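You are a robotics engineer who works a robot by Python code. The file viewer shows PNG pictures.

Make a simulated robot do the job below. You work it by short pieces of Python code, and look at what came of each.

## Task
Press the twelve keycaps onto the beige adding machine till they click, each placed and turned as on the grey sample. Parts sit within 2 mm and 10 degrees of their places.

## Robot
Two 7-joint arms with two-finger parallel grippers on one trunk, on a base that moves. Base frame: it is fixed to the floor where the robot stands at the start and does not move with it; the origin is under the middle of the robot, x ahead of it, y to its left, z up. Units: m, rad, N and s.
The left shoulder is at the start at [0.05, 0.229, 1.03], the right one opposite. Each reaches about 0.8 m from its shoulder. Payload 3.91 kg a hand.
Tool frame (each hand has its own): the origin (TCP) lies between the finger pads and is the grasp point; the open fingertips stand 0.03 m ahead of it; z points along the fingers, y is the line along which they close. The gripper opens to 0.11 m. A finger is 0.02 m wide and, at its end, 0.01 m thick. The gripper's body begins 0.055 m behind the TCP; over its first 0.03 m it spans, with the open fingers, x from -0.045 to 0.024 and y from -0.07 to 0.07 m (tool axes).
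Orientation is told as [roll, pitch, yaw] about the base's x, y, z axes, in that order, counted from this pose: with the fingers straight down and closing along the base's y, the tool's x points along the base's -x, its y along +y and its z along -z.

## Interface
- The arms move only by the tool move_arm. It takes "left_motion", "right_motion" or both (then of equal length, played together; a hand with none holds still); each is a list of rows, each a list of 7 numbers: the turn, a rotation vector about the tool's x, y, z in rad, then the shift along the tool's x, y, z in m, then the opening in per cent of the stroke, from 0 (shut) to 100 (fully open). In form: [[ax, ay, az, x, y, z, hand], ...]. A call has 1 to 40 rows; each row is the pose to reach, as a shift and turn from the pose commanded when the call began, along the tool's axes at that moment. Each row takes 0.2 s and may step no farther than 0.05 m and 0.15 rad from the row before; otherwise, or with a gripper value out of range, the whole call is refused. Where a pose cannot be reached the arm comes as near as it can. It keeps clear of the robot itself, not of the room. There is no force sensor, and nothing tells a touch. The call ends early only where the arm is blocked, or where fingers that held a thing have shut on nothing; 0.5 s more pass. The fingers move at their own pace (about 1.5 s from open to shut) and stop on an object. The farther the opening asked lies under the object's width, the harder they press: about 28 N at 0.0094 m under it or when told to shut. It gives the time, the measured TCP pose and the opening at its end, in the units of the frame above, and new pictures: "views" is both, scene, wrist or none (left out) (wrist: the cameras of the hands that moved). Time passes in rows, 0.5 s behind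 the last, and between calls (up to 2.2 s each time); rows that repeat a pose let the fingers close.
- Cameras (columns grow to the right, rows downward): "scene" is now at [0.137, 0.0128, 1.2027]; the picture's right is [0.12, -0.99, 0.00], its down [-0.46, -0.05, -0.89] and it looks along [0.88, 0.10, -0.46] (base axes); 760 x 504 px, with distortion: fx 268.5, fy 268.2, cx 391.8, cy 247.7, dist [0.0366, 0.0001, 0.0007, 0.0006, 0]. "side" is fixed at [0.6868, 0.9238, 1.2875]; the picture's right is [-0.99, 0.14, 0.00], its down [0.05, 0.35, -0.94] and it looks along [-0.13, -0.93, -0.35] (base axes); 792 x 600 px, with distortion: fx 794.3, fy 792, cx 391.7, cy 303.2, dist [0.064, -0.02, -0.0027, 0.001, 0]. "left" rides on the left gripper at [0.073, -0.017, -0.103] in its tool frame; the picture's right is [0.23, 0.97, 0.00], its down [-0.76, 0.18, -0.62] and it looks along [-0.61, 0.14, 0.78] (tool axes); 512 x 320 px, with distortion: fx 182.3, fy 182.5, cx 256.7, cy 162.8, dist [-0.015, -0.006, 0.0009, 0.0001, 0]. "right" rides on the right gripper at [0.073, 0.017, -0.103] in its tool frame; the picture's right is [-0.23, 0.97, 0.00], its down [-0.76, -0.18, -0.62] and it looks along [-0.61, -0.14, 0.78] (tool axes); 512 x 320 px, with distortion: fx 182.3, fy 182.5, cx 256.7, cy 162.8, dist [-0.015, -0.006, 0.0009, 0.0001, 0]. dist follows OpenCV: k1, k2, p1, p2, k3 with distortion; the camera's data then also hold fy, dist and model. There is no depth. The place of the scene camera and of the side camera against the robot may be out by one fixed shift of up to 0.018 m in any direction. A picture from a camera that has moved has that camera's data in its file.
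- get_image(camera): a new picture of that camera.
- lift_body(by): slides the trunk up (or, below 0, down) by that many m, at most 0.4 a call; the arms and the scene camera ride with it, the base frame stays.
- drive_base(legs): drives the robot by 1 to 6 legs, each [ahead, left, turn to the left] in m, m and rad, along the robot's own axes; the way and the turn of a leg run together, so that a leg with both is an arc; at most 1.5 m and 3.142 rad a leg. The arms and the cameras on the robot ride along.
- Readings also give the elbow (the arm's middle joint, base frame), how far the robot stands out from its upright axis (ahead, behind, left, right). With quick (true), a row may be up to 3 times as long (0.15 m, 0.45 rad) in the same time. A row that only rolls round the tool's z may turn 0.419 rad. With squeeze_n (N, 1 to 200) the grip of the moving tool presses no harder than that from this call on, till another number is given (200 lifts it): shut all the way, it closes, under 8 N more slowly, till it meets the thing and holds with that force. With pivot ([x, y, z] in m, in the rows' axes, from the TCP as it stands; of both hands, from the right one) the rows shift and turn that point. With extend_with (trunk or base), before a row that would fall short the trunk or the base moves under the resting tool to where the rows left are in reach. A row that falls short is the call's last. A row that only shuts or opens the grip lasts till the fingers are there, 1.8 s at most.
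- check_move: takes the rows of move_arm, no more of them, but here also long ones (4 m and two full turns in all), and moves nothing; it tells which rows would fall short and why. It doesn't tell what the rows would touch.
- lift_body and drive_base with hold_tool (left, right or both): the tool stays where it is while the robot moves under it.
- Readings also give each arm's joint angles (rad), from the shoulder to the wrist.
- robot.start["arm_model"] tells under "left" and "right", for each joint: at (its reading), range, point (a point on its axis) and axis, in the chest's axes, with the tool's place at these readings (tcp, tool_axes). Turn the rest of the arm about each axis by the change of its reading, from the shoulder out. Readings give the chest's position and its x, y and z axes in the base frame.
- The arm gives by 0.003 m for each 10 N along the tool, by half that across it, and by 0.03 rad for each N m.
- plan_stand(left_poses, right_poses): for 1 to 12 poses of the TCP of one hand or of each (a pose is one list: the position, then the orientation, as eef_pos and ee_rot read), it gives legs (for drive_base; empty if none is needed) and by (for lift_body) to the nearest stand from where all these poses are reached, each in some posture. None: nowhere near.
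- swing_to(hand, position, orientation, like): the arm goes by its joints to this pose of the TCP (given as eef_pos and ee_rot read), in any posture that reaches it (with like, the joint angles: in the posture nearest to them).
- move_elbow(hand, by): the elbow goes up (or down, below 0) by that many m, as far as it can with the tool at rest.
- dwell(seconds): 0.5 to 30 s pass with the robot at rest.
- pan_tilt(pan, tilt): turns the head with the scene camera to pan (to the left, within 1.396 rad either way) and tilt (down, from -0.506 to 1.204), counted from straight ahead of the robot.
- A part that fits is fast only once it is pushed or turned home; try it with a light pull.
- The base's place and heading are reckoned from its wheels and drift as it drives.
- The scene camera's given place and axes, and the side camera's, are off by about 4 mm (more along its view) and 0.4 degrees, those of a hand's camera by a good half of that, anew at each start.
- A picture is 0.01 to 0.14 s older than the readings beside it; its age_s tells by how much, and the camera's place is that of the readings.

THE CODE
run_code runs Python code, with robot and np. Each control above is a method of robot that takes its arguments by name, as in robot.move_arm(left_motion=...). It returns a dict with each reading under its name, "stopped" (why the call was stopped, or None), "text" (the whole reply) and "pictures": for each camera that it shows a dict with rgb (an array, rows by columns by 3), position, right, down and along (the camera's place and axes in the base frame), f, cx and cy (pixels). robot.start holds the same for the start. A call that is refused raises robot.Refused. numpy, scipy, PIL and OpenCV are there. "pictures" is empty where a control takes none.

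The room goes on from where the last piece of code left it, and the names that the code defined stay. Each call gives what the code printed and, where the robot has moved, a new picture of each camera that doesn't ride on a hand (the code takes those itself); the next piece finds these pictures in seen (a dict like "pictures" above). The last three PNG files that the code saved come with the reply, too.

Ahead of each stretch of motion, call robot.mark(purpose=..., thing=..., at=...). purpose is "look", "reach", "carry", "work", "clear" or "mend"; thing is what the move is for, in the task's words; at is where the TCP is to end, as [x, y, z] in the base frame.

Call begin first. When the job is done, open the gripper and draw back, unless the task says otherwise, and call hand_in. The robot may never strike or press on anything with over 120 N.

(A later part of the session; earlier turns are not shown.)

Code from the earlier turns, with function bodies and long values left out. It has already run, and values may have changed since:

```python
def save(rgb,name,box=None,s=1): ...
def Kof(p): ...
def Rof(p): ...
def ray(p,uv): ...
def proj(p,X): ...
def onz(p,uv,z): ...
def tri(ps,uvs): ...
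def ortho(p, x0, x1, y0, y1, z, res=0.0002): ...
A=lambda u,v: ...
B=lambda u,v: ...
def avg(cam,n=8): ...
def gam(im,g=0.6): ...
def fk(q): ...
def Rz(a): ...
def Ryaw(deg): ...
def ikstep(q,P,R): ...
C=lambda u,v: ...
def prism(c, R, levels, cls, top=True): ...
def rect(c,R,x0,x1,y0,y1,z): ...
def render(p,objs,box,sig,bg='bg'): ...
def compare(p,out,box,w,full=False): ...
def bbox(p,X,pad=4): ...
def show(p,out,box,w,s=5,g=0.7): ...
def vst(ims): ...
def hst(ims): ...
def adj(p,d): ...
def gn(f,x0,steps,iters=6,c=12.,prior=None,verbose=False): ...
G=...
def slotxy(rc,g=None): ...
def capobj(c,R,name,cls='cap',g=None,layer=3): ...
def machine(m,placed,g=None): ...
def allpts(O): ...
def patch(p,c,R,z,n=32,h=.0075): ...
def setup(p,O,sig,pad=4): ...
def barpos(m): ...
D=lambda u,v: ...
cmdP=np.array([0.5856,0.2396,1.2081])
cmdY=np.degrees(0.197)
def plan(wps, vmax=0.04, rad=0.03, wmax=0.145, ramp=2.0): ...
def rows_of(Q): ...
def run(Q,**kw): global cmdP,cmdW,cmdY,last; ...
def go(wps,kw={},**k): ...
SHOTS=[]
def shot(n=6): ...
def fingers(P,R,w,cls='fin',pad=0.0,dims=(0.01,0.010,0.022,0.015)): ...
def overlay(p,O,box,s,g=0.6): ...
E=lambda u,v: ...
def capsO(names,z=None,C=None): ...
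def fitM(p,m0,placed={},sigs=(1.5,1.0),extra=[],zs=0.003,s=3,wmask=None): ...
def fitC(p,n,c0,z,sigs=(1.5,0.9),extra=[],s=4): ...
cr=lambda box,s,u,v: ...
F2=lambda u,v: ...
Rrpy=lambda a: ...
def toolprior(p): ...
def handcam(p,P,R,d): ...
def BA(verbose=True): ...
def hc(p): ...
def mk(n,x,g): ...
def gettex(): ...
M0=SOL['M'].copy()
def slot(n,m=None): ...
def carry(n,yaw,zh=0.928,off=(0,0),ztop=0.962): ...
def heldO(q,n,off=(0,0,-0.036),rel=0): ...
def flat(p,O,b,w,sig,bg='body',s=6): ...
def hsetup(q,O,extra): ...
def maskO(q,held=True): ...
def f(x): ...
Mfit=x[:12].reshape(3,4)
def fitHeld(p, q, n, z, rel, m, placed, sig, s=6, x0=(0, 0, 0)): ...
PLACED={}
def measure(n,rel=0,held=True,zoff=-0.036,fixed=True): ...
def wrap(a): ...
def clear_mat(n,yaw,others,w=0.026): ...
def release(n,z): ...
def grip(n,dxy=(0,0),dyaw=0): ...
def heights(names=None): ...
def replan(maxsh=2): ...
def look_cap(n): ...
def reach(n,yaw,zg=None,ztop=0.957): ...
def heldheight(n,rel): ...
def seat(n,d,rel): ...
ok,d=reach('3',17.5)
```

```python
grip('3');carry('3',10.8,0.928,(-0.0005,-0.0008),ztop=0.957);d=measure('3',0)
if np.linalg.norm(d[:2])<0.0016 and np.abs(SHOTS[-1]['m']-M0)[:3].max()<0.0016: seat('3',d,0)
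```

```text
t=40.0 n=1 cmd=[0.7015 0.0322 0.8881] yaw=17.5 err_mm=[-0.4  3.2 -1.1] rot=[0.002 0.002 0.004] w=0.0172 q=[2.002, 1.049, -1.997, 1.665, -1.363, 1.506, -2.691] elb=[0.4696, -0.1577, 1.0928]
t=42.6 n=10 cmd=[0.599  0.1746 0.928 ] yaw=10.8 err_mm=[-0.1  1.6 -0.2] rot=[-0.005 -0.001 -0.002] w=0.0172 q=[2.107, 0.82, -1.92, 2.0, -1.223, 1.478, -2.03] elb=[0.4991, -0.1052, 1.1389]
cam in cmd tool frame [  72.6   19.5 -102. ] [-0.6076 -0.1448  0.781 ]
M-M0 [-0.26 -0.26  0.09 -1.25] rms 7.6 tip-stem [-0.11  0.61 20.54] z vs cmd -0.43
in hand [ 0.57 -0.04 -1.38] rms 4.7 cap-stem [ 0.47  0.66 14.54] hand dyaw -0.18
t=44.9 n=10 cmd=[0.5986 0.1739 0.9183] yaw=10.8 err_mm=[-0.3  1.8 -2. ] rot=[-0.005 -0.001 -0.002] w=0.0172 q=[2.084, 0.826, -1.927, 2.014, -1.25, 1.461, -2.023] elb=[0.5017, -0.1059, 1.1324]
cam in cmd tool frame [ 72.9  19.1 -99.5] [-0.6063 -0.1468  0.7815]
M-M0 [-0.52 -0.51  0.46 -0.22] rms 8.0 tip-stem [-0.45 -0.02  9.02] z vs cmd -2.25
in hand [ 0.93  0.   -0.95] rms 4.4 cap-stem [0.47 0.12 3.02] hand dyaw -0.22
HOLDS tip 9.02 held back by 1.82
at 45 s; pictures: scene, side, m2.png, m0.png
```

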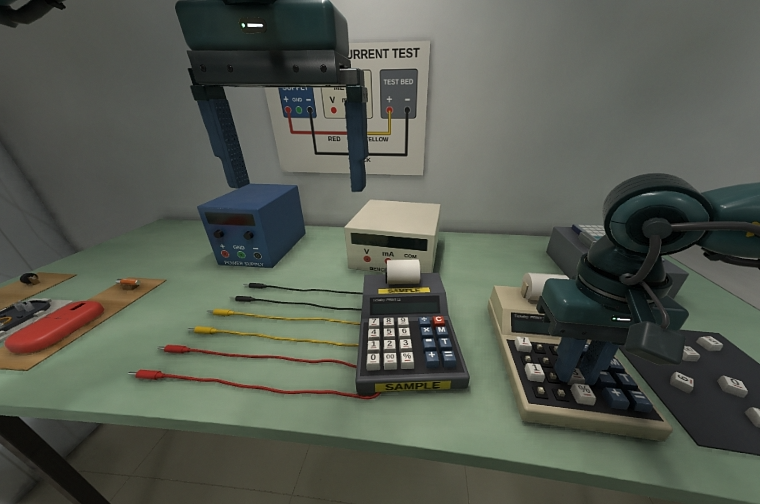

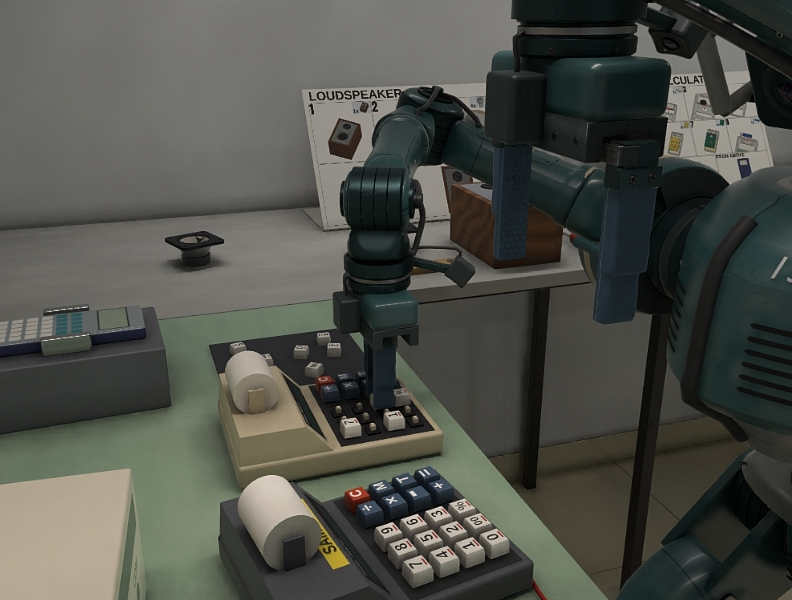

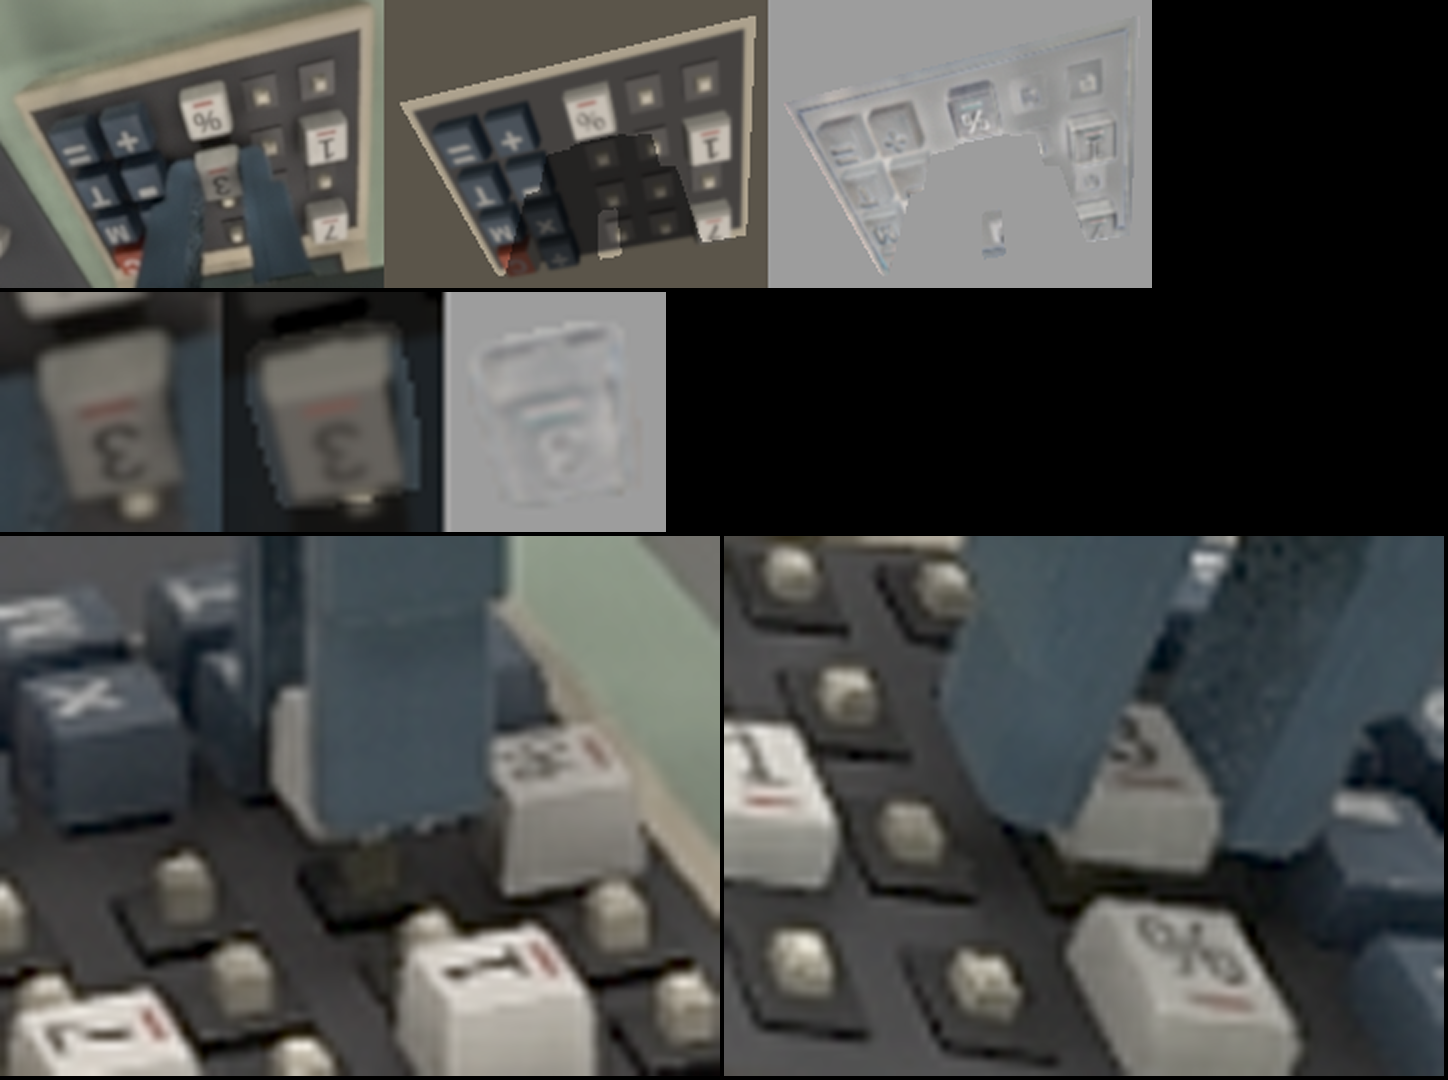

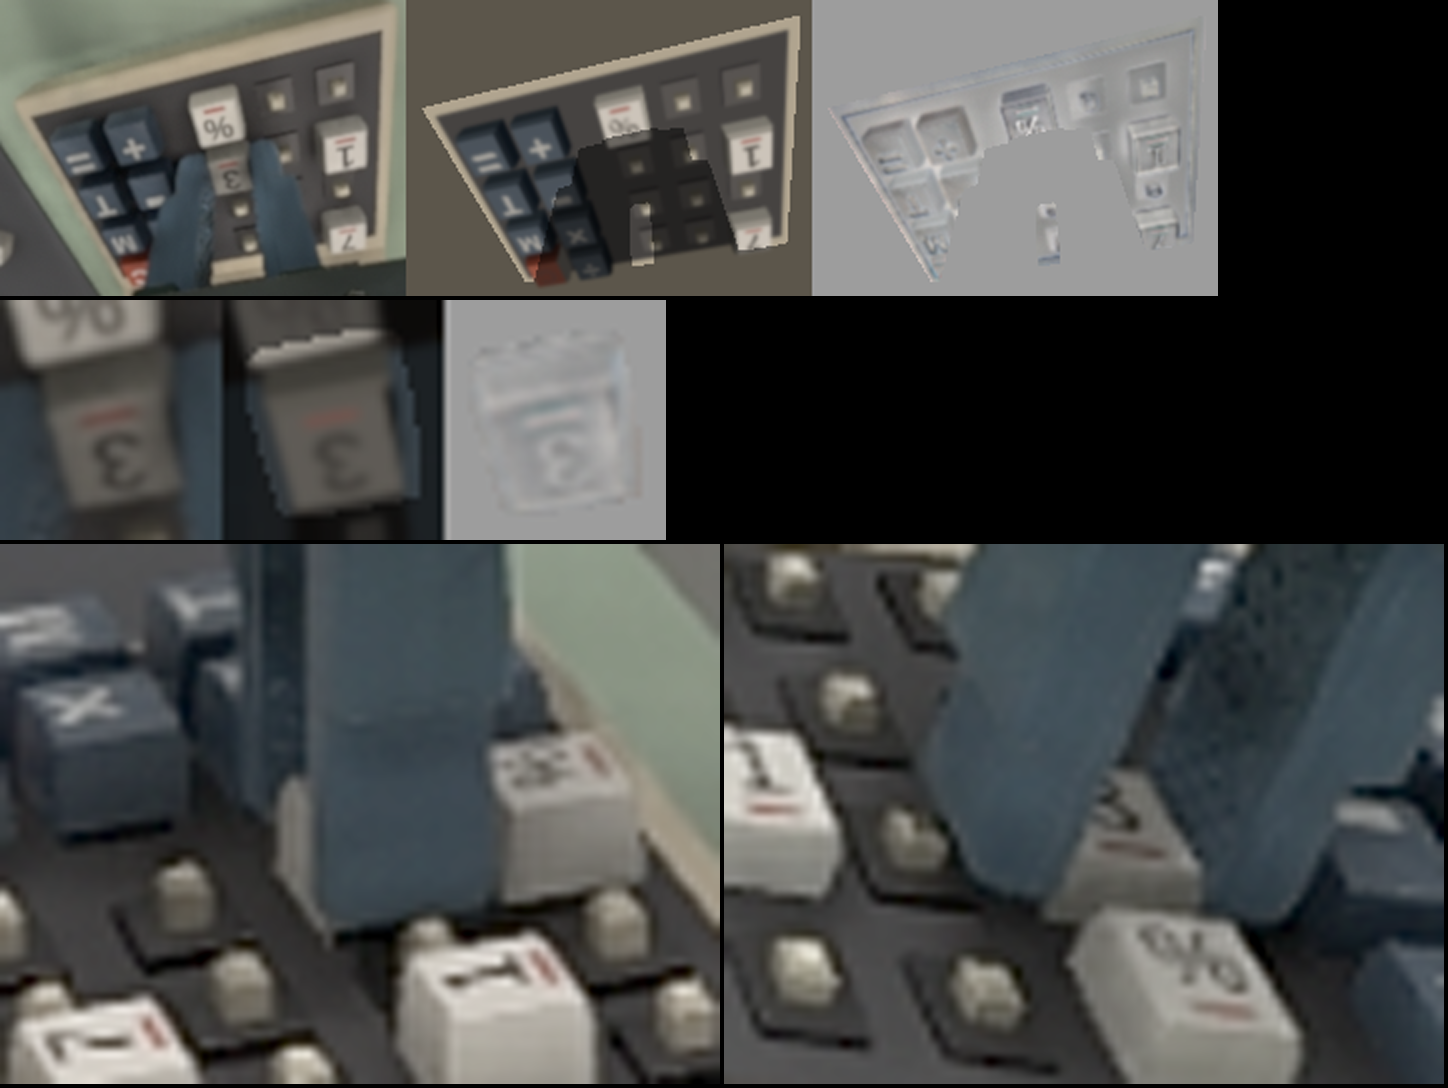

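```python
release('3',0.9165);OFFM=np.array([0.0,-0.001]);ok,d=reach('9',3.1);print(ok);heights()
if ok:
    grip('9');carry('9',-169.2,0.928,(0.0,-0.0018),ztop=0.957);d=measure('9',180)
```

```text
t=45.7 n=2 cmd=[0.5986 0.1739 0.9165] yaw=10.8 err_mm=[-0.5  1.5 -0.3] rot=[-0.005 -0.001 -0.002] w=0.0213 q=[2.082, 0.827, -1.925, 2.014, -1.251, 1.461, -2.023] elb=[0.4983, -0.1095, 1.134]
t=48.6 n=13 cmd=[ 0.6454 -0.0669  0.8881] yaw=3.1 err_mm=[ 0.2  0.4 -1.7] rot=[0.002 0.003 0.001] w=0.0254 q=[2.121, 1.4, -2.032, 1.822, -1.461, 1.628, -2.595] elb=[0.3882, -0.216, 1.0592]
cam in cmd tool frame [  74.5   18.  -102.6] [-0.6051 -0.1393  0.7838]
cap 9 seen [   0.6448   -0.0662 -177.7374] rms 6.6 in tool(mm) [ 0.01  0.11 -0.  ] dyaw -0.8 tip z 0.8573 [('9', np.float64(0.92)), ('0', np.float64(0.84))]
True
side camera (ahead, up) mm from the seat: {'7': (-0.09, 0.08), '%': (-0.33, 0.09), '1': (-0.05, -0.0), '3': (-0.02, -0.08)}
t=49.4 n=1 cmd=[ 0.6454 -0.0669  0.8881] yaw=3.1 err_mm=[ 0.1  0.4 -1.7] rot=[0.002 0.003 0.001] w=0.0174 q=[2.121, 1.4, -2.032, 1.822, -1.461, 1.628, -2.595] elb=[0.3895, -0.2163, 1.0576]
t=54.6 n=24 cmd=[0.6446 0.1822 0.928 ] yaw=-169.2 err_mm=[ 0.3  0.9 -0.1] rot=[-0.002  0.002  0.   ] w=0.0174 q=[2.196, 0.703, -2.101, 1.815, -1.138, 1.379, 0.951] elb=[0.5027, -0.076, 1.1653]
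cam in cmd tool frame [  73.    16.3 -102.5] [-0.6051 -0.1438  0.7831]
M-M0 [-1.62 -0.3  -0.21  0.46] rms 6.6 tip-stem [ 1.73 -0.82 20.95] z vs cmd -0.02
in hand [0.44 0.   0.52] rms 4.2 cap-stem [ 1.31 -0.89 14.95] hand dyaw -0.1
at 55 s; pictures: scene, side, p.png, s.png, m2.png
```

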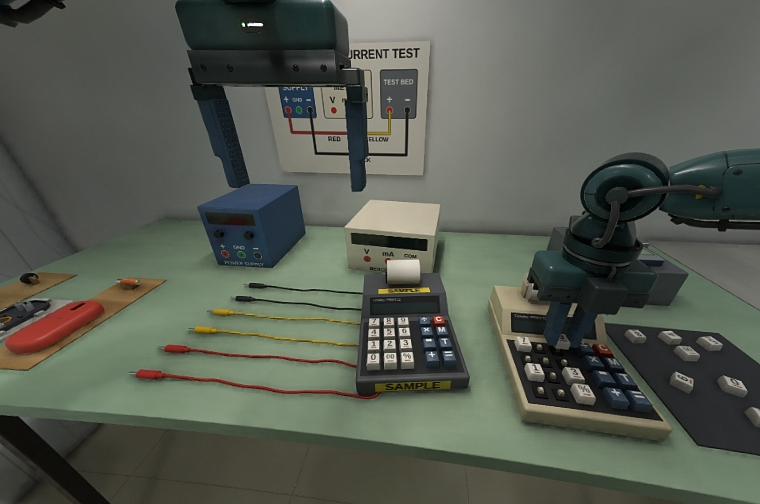

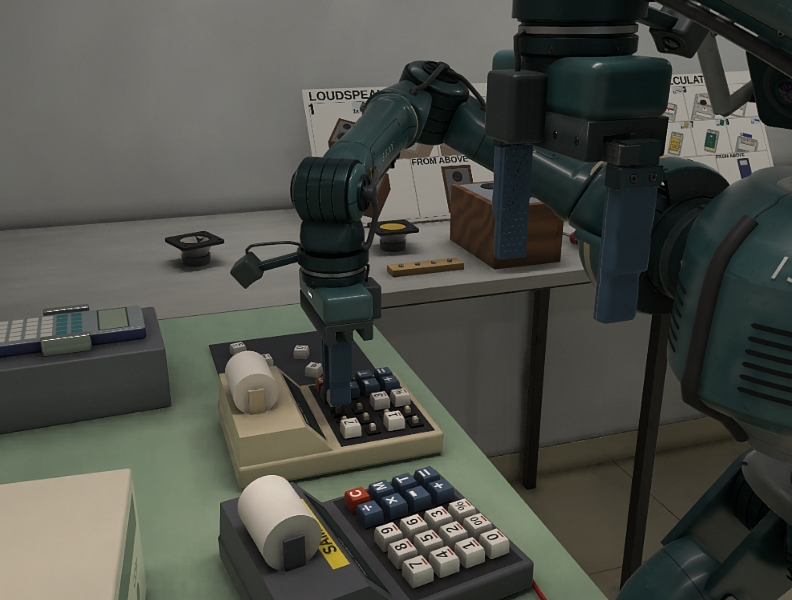

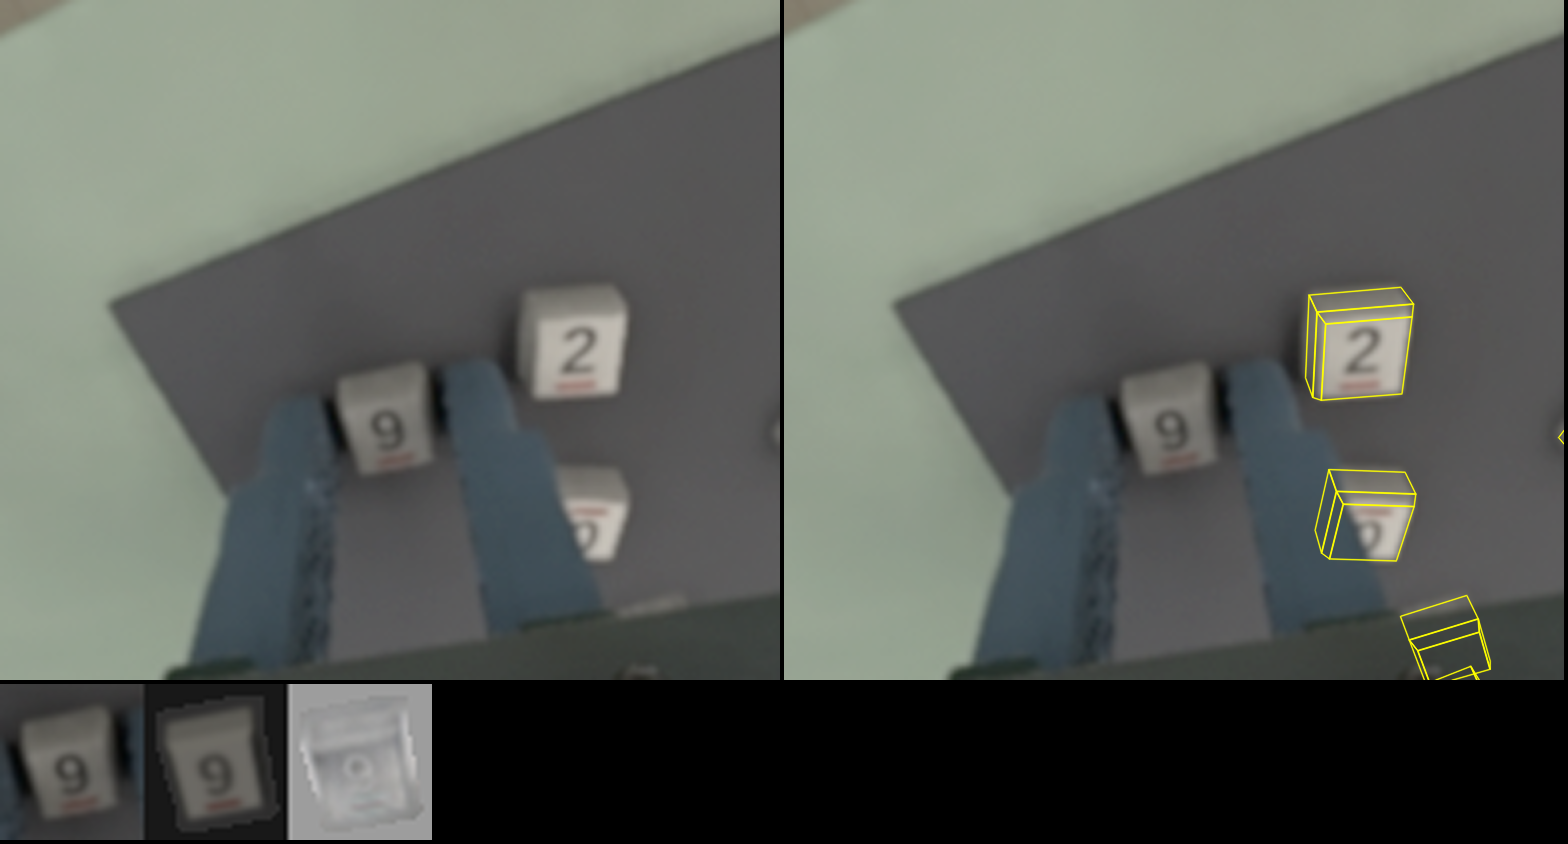

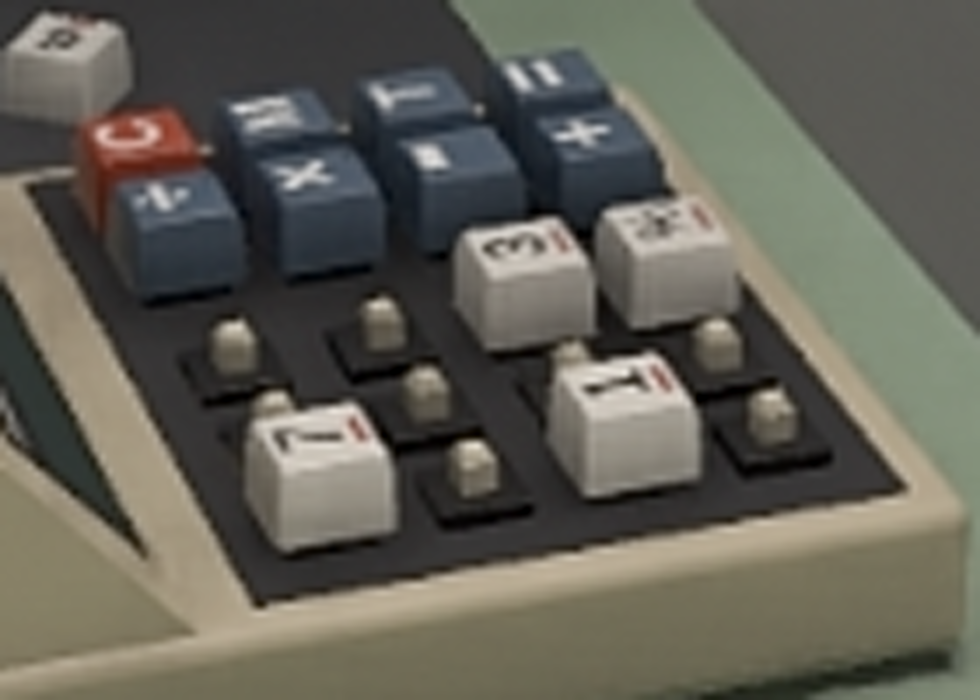

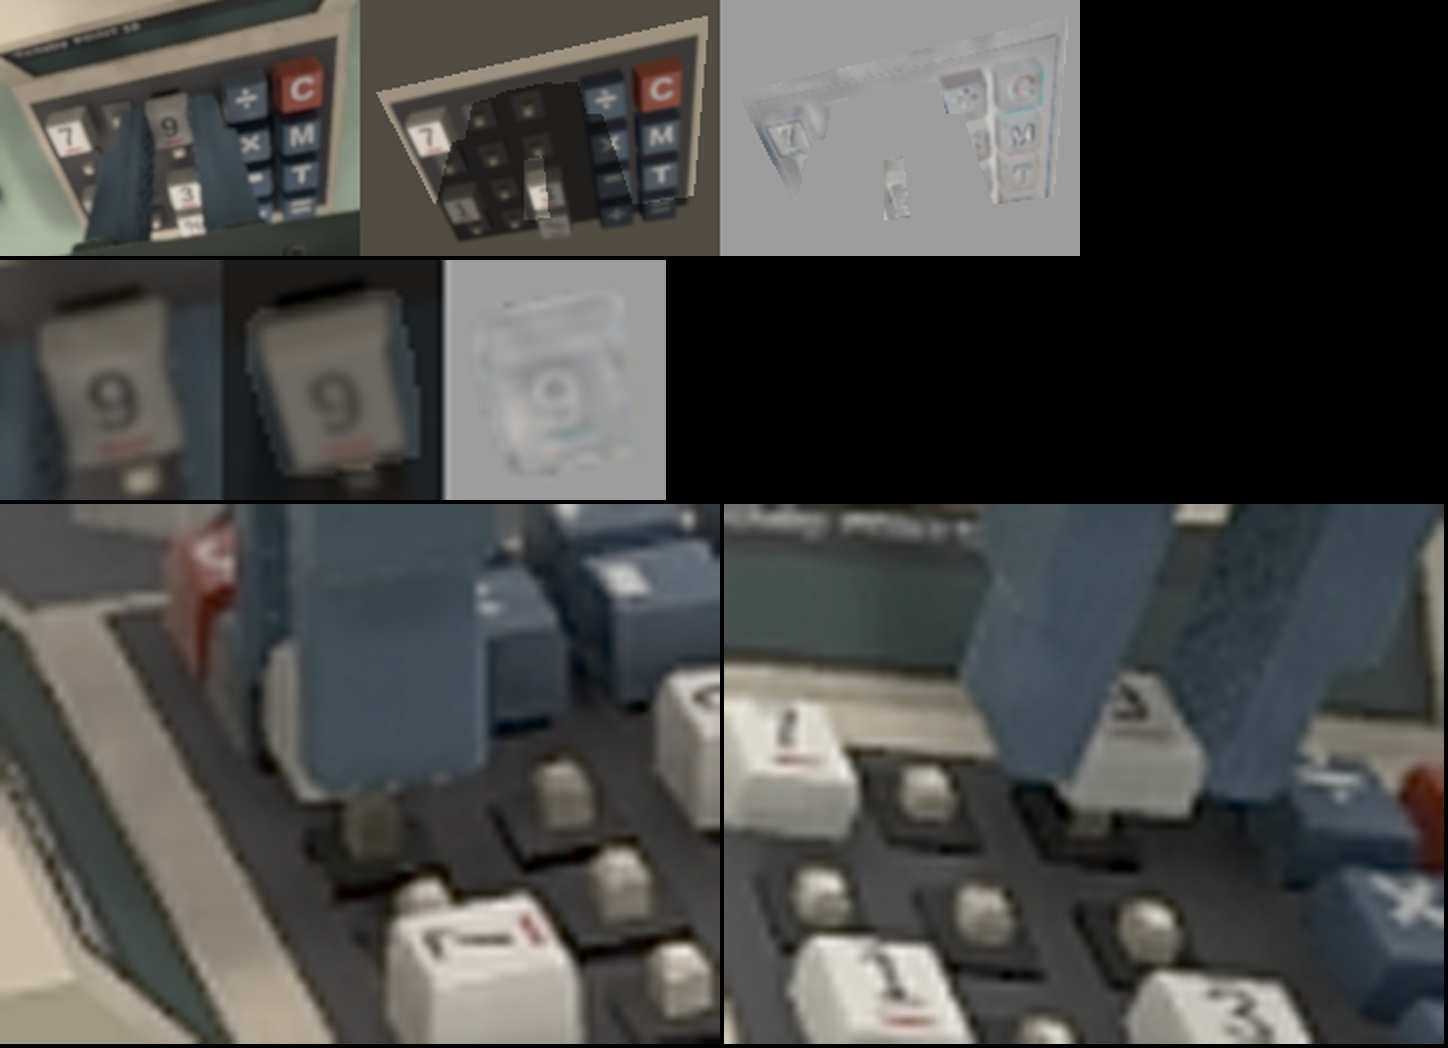

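```python
def xcheck(n,d):
    p=SHOTS[-1];q=hc(p);ims=[]
    for key,m in (('side',Mfit[0]),('scene',None)):
        cam=p[key]
        if m is None: m,e,_=fitM(cam,Mfit[1],PLACED,sigs=(.45,),extra=maskO(q),zs=0.0001)
        R=Rz(m[3]);u,v=proj(cam,slot(n)+[0,0,.016])[0].astype(int)
        ims.append(overlay(cam,[capobj(slot(n,m)+d,R,n),dict(faces=prism(slot(n,m),R,[(0,G['bw']),(G['bh'],G['bw'])],'b'))],(u-25,v-22,u+25,v+25),14))
    save(vst(ims),'a.png')
xcheck('9',d)
```

```text
at 55 s; pictures: a.png
```

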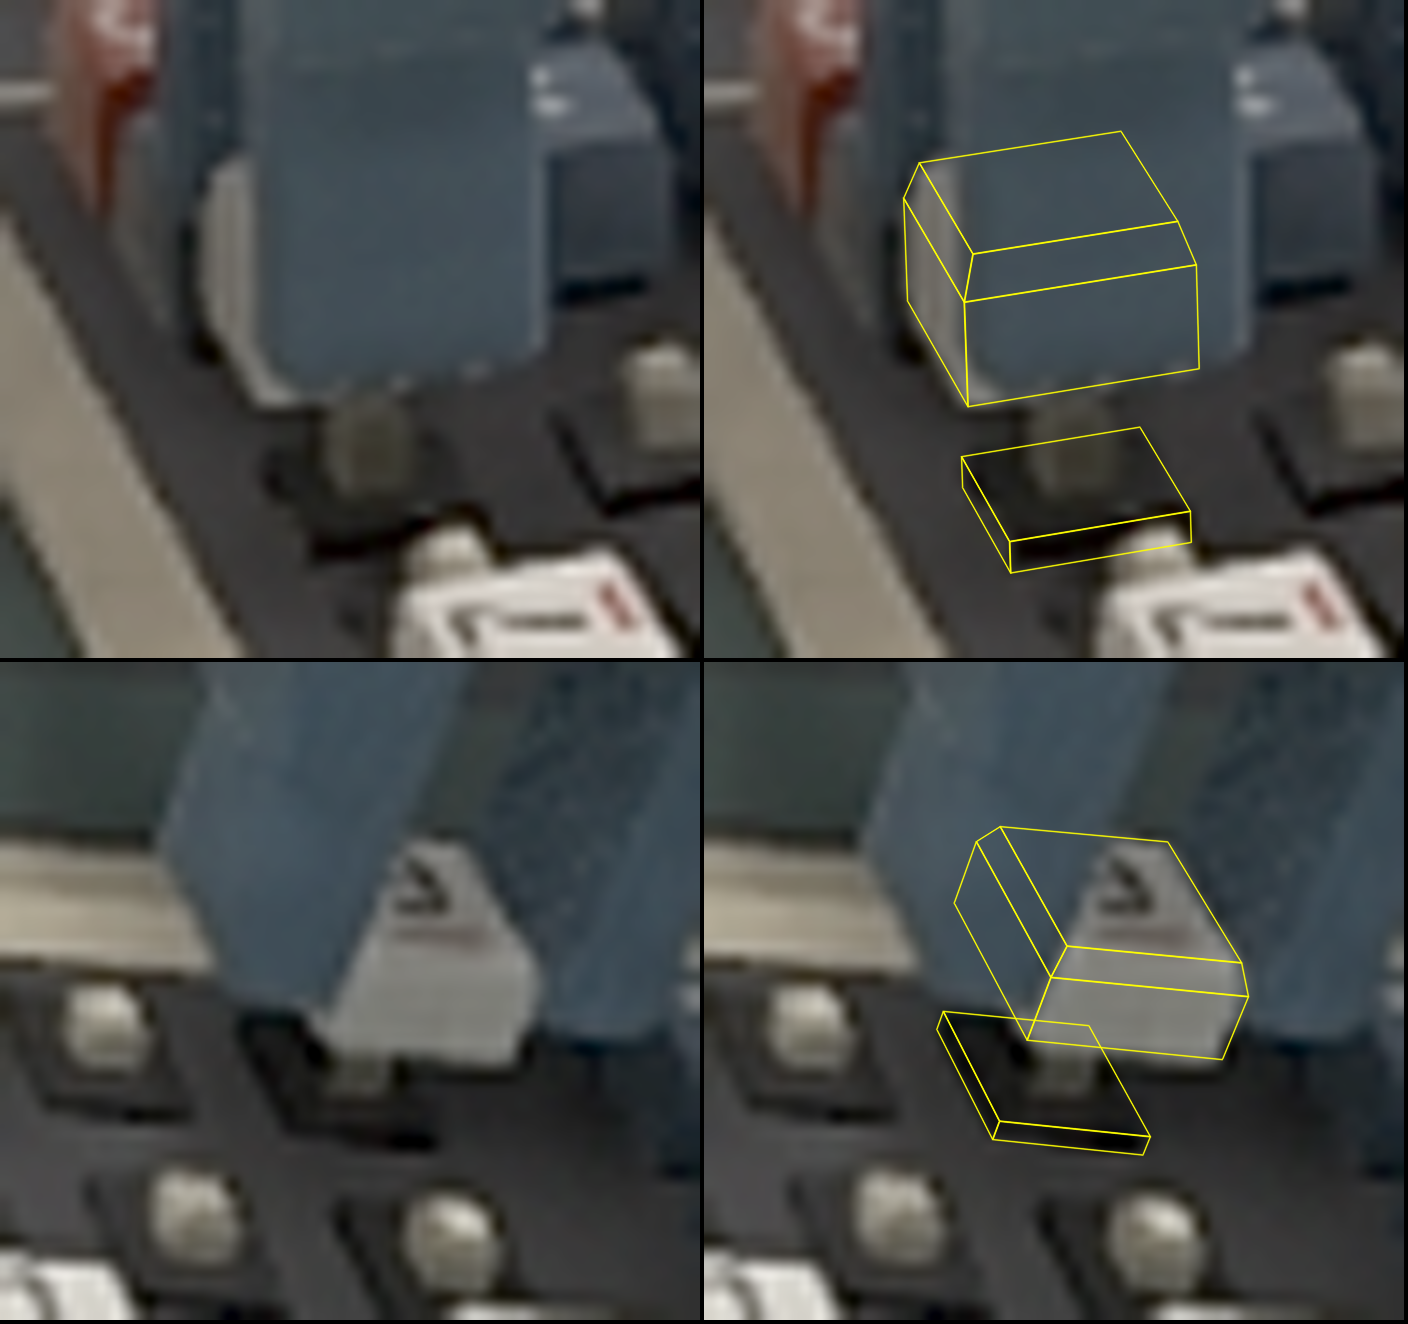

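```python
def finish(n):
    free=SHOTS[-2]['tip'][2]-SHOTS[-2]['cmdP'][2];release(n,float(np.clip(SHOTS[-1]['tip'][2]-free,0.9158,0.9175)))
if seat('9',d,180):
    finish('9');OFFM=np.array([-0.0005,-0.0014]);ok,d=reach('6',-117.6);print(ok);heights()
```

```text
t=56.8 n=10 cmd=[0.6432 0.1831 0.9183] yaw=-169.2 err_mm=[-0.3  0.1 -2.6] rot=[-0.002 -0.001 -0.002] w=0.0174 q=[2.175, 0.705, -2.107, 1.829, -1.155, 1.358, 0.965] elb=[0.507, -0.0782, 1.1569]
cam in cmd tool frame [  72.5   14.5 -100.5] [-0.6068 -0.1447  0.7816]
M-M0 [-2.11 -0.03  0.42  0.61] rms 6.9 tip-stem [0.19 0.08 9.18] z vs cmd -2.09
in hand [0.17 0.01 1.31] rms 4.0 cap-stem [0.01 0.05 3.18] hand dyaw -0.2
HOLDS tip 9.18 held back by 2.07
t=57.4 n=2 cmd=[0.6432 0.1831 0.9162] yaw=-169.2 err_mm=[-0.1  0.2 -0.1] rot=[-0.004  0.    -0.002] w=0.0214 q=[2.175, 0.705, -2.105, 1.827, -1.157, 1.358, 0.963] elb=[0.507, -0.0782, 1.1569]
t=60.1 n=12 cmd=[0.6627 0.0285 0.8881] yaw=-117.6 err_mm=[-0.3  1.4  0.1] rot=[-0.001  0.002  0.001] w=0.0251 q=[2.142, 1.133, -2.128, 1.838, -1.354, 1.48, -0.262] elb=[0.4454, -0.1808, 1.0968]
cam in cmd tool frame [  73.1   17.  -101.2] [-0.6042 -0.1406  0.7843]
cap 6 seen [ 0.6623  0.0293 62.0989] rms 5.7 in tool(mm) [ 0.02 -0.44  0.  ] dyaw -0.3 tip z 0.8575 [('6', np.float64(0.94)), ('8', np.float64(0.88))]
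True
side camera (ahead, up) mm from the seat: {'7': (-0.09, 0.09), '%': (-0.43, 0.17), '1': (-0.05, -0.0), '3': (-0.03, -0.08), '9': (0.03, 0.08)}
at 60 s; pictures: scene, side, m0.png, p.png, s.png
```

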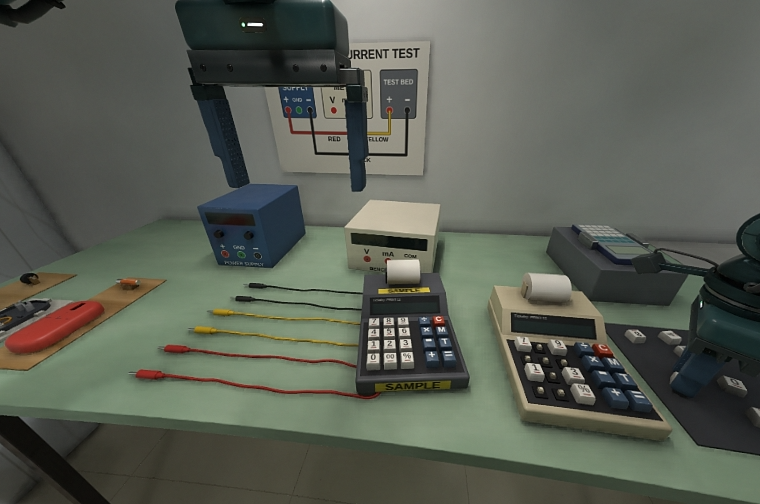

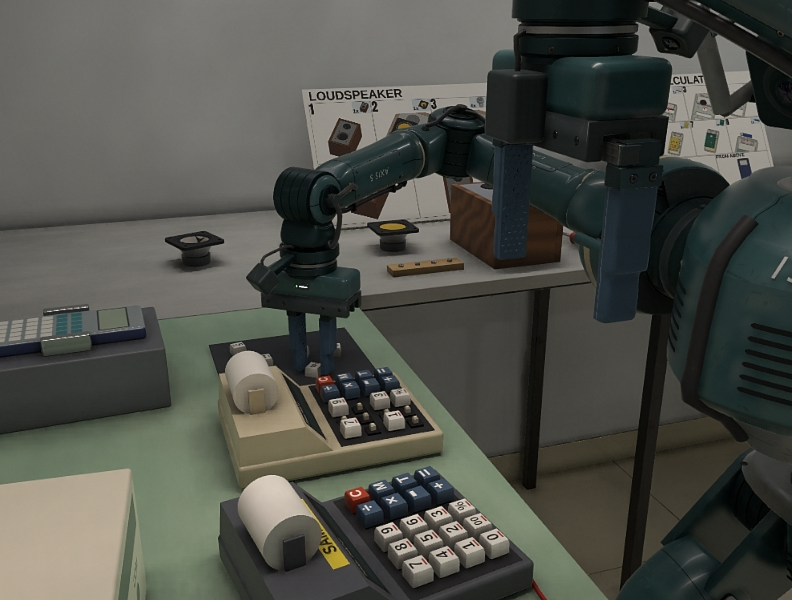

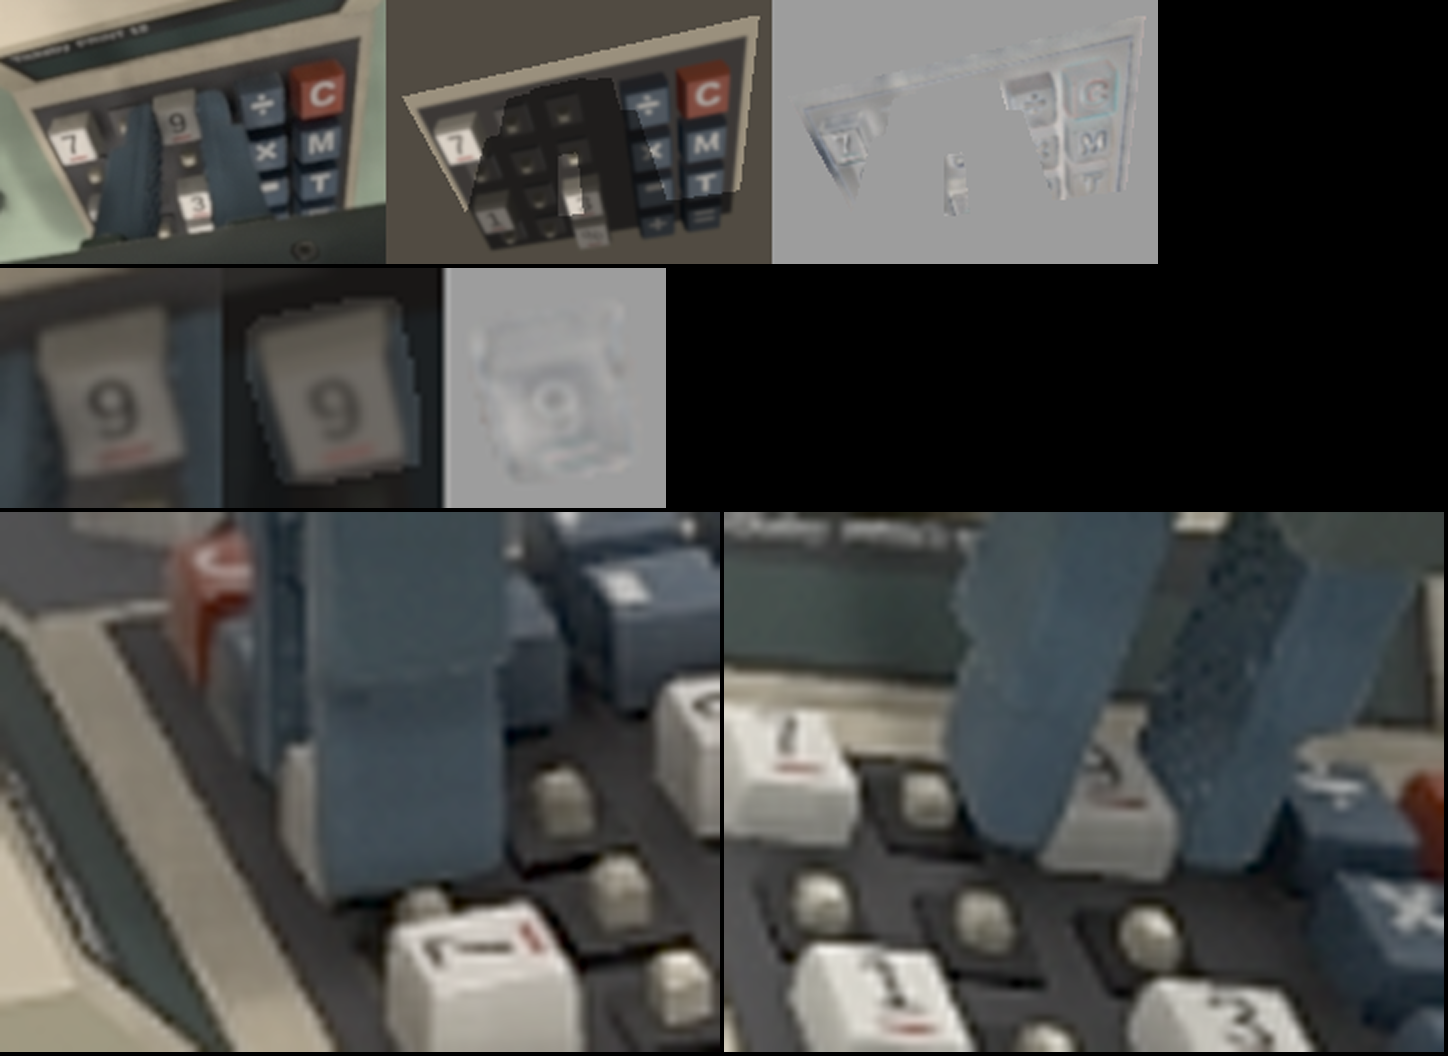

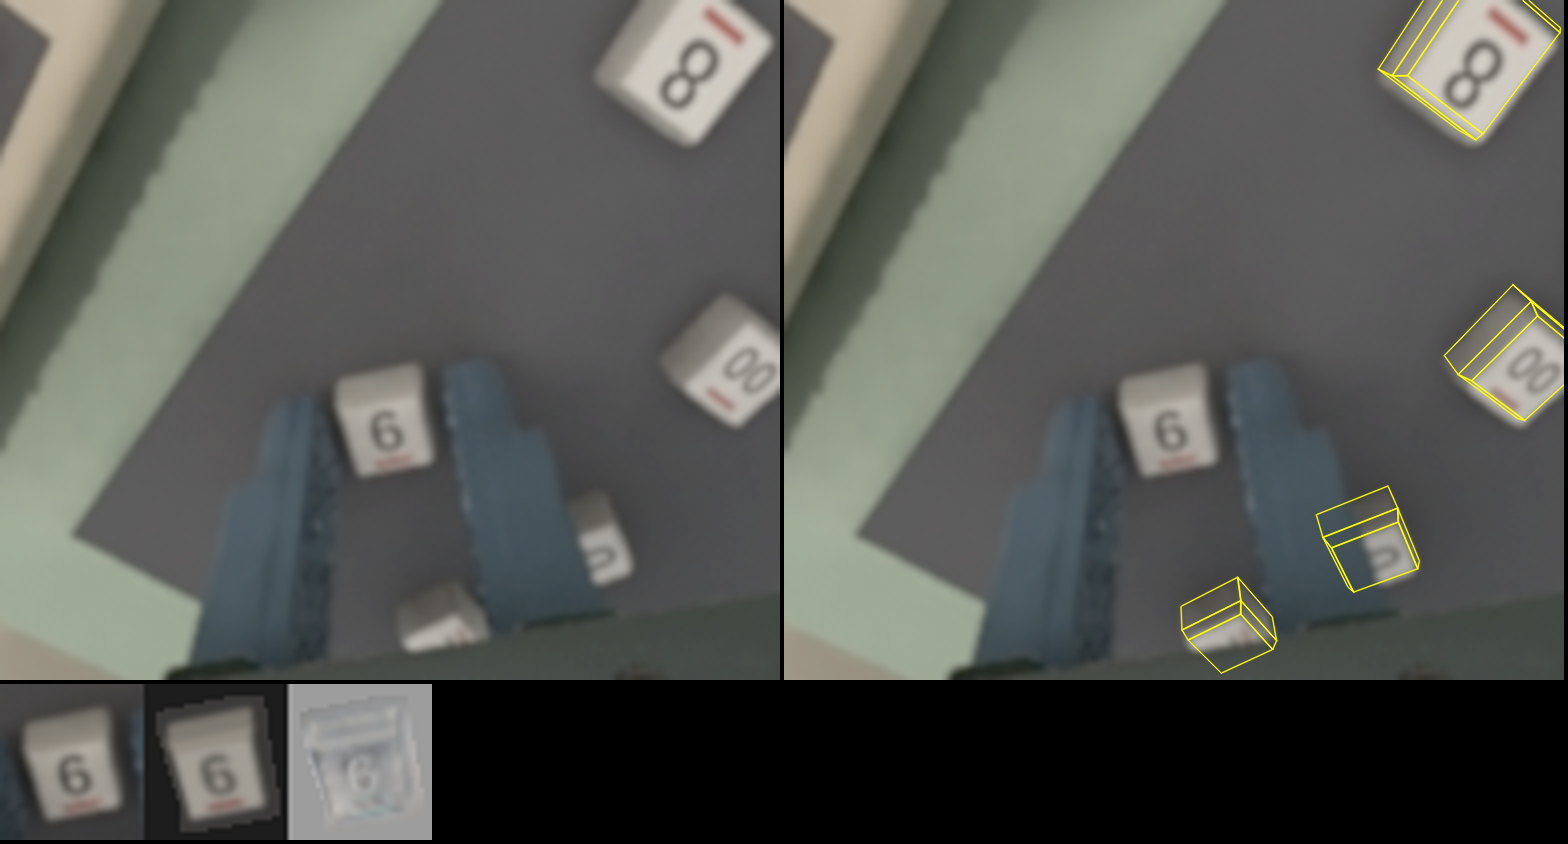

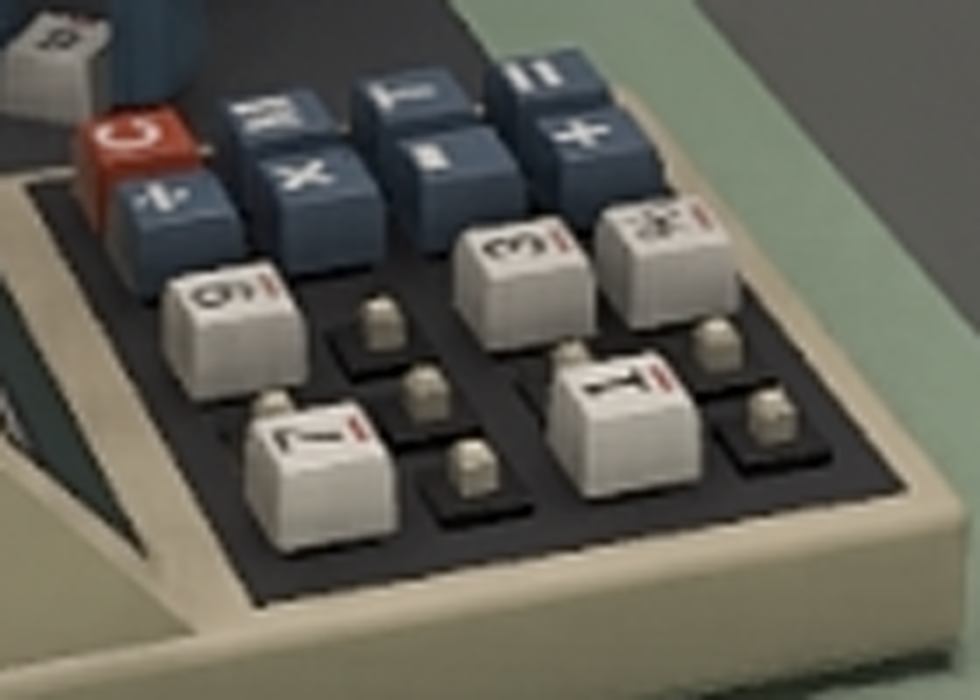

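```python
def aligned(d): return np.linalg.norm(d[:2])<0.0018 and np.abs(SHOTS[-1]['m']-M0-[-.001,0,0,0])[:3].max()<0.0018
grip('6');carry('6',-169.2,0.928,(-0.0014,-0.0009),ztop=0.957);d=measure('6',180)
if aligned(d): seat('6',d,180)
```

```text
t=60.9 n=1 cmd=[0.6627 0.0285 0.8881] yaw=-117.6 err_mm=[-0.3  1.5  0.2] rot=[-0.001  0.002  0.001] w=0.0174 q=[2.142, 1.131, -2.128, 1.838, -1.354, 1.48, -0.262] elb=[0.4454, -0.1808, 1.0968]
t=63.9 n=10 cmd=[0.6207 0.1788 0.928 ] yaw=-169.2 err_mm=[-0.5 -0.5 -0.5] rot=[0.005 0.002 0.004] w=0.0174 q=[2.22, 0.744, -2.094, 1.915, -1.15, 1.379, 1.011] elb=[0.4976, -0.0908, 1.166]
cam in cmd tool frame [  73.9   16.8 -103.1] [-0.6051 -0.1362  0.7844]
M-M0 [-1.81 -0.87 -0.09  2.23] rms 6.7 tip-stem [ 0.66 -0.53 20.85] z vs cmd -0.12
in hand [ 0.33 -0.06  0.38] rms 4.5 cap-stem [ 0.34 -0.56 14.84] hand dyaw 0.02
t=66.2 n=10 cmd=[0.6202 0.1793 0.9183] yaw=-169.2 err_mm=[ 0.6  1.3 -2.4] rot=[-0.001  0.006  0.003] w=0.0174 q=[2.199, 0.747, -2.101, 1.93, -1.175, 1.354, 1.025] elb=[0.5015, -0.0917, 1.1641]
cam in cmd tool frame [  72.1   16.7 -100.4] [-0.6047 -0.1404  0.784 ]
M-M0 [-1.91 -0.12  0.59  1.39] rms 6.9 tip-stem [0.18 0.2  8.91] z vs cmd -2.36
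in hand [ 0.65 -0.05  0.6 ] rms 4.3 cap-stem [-0.45  0.14  2.91] hand dyaw 0.03
HOLDS tip 8.91 held back by 2.24
at 66 s; pictures: scene, side, m2.png, m0.png
```

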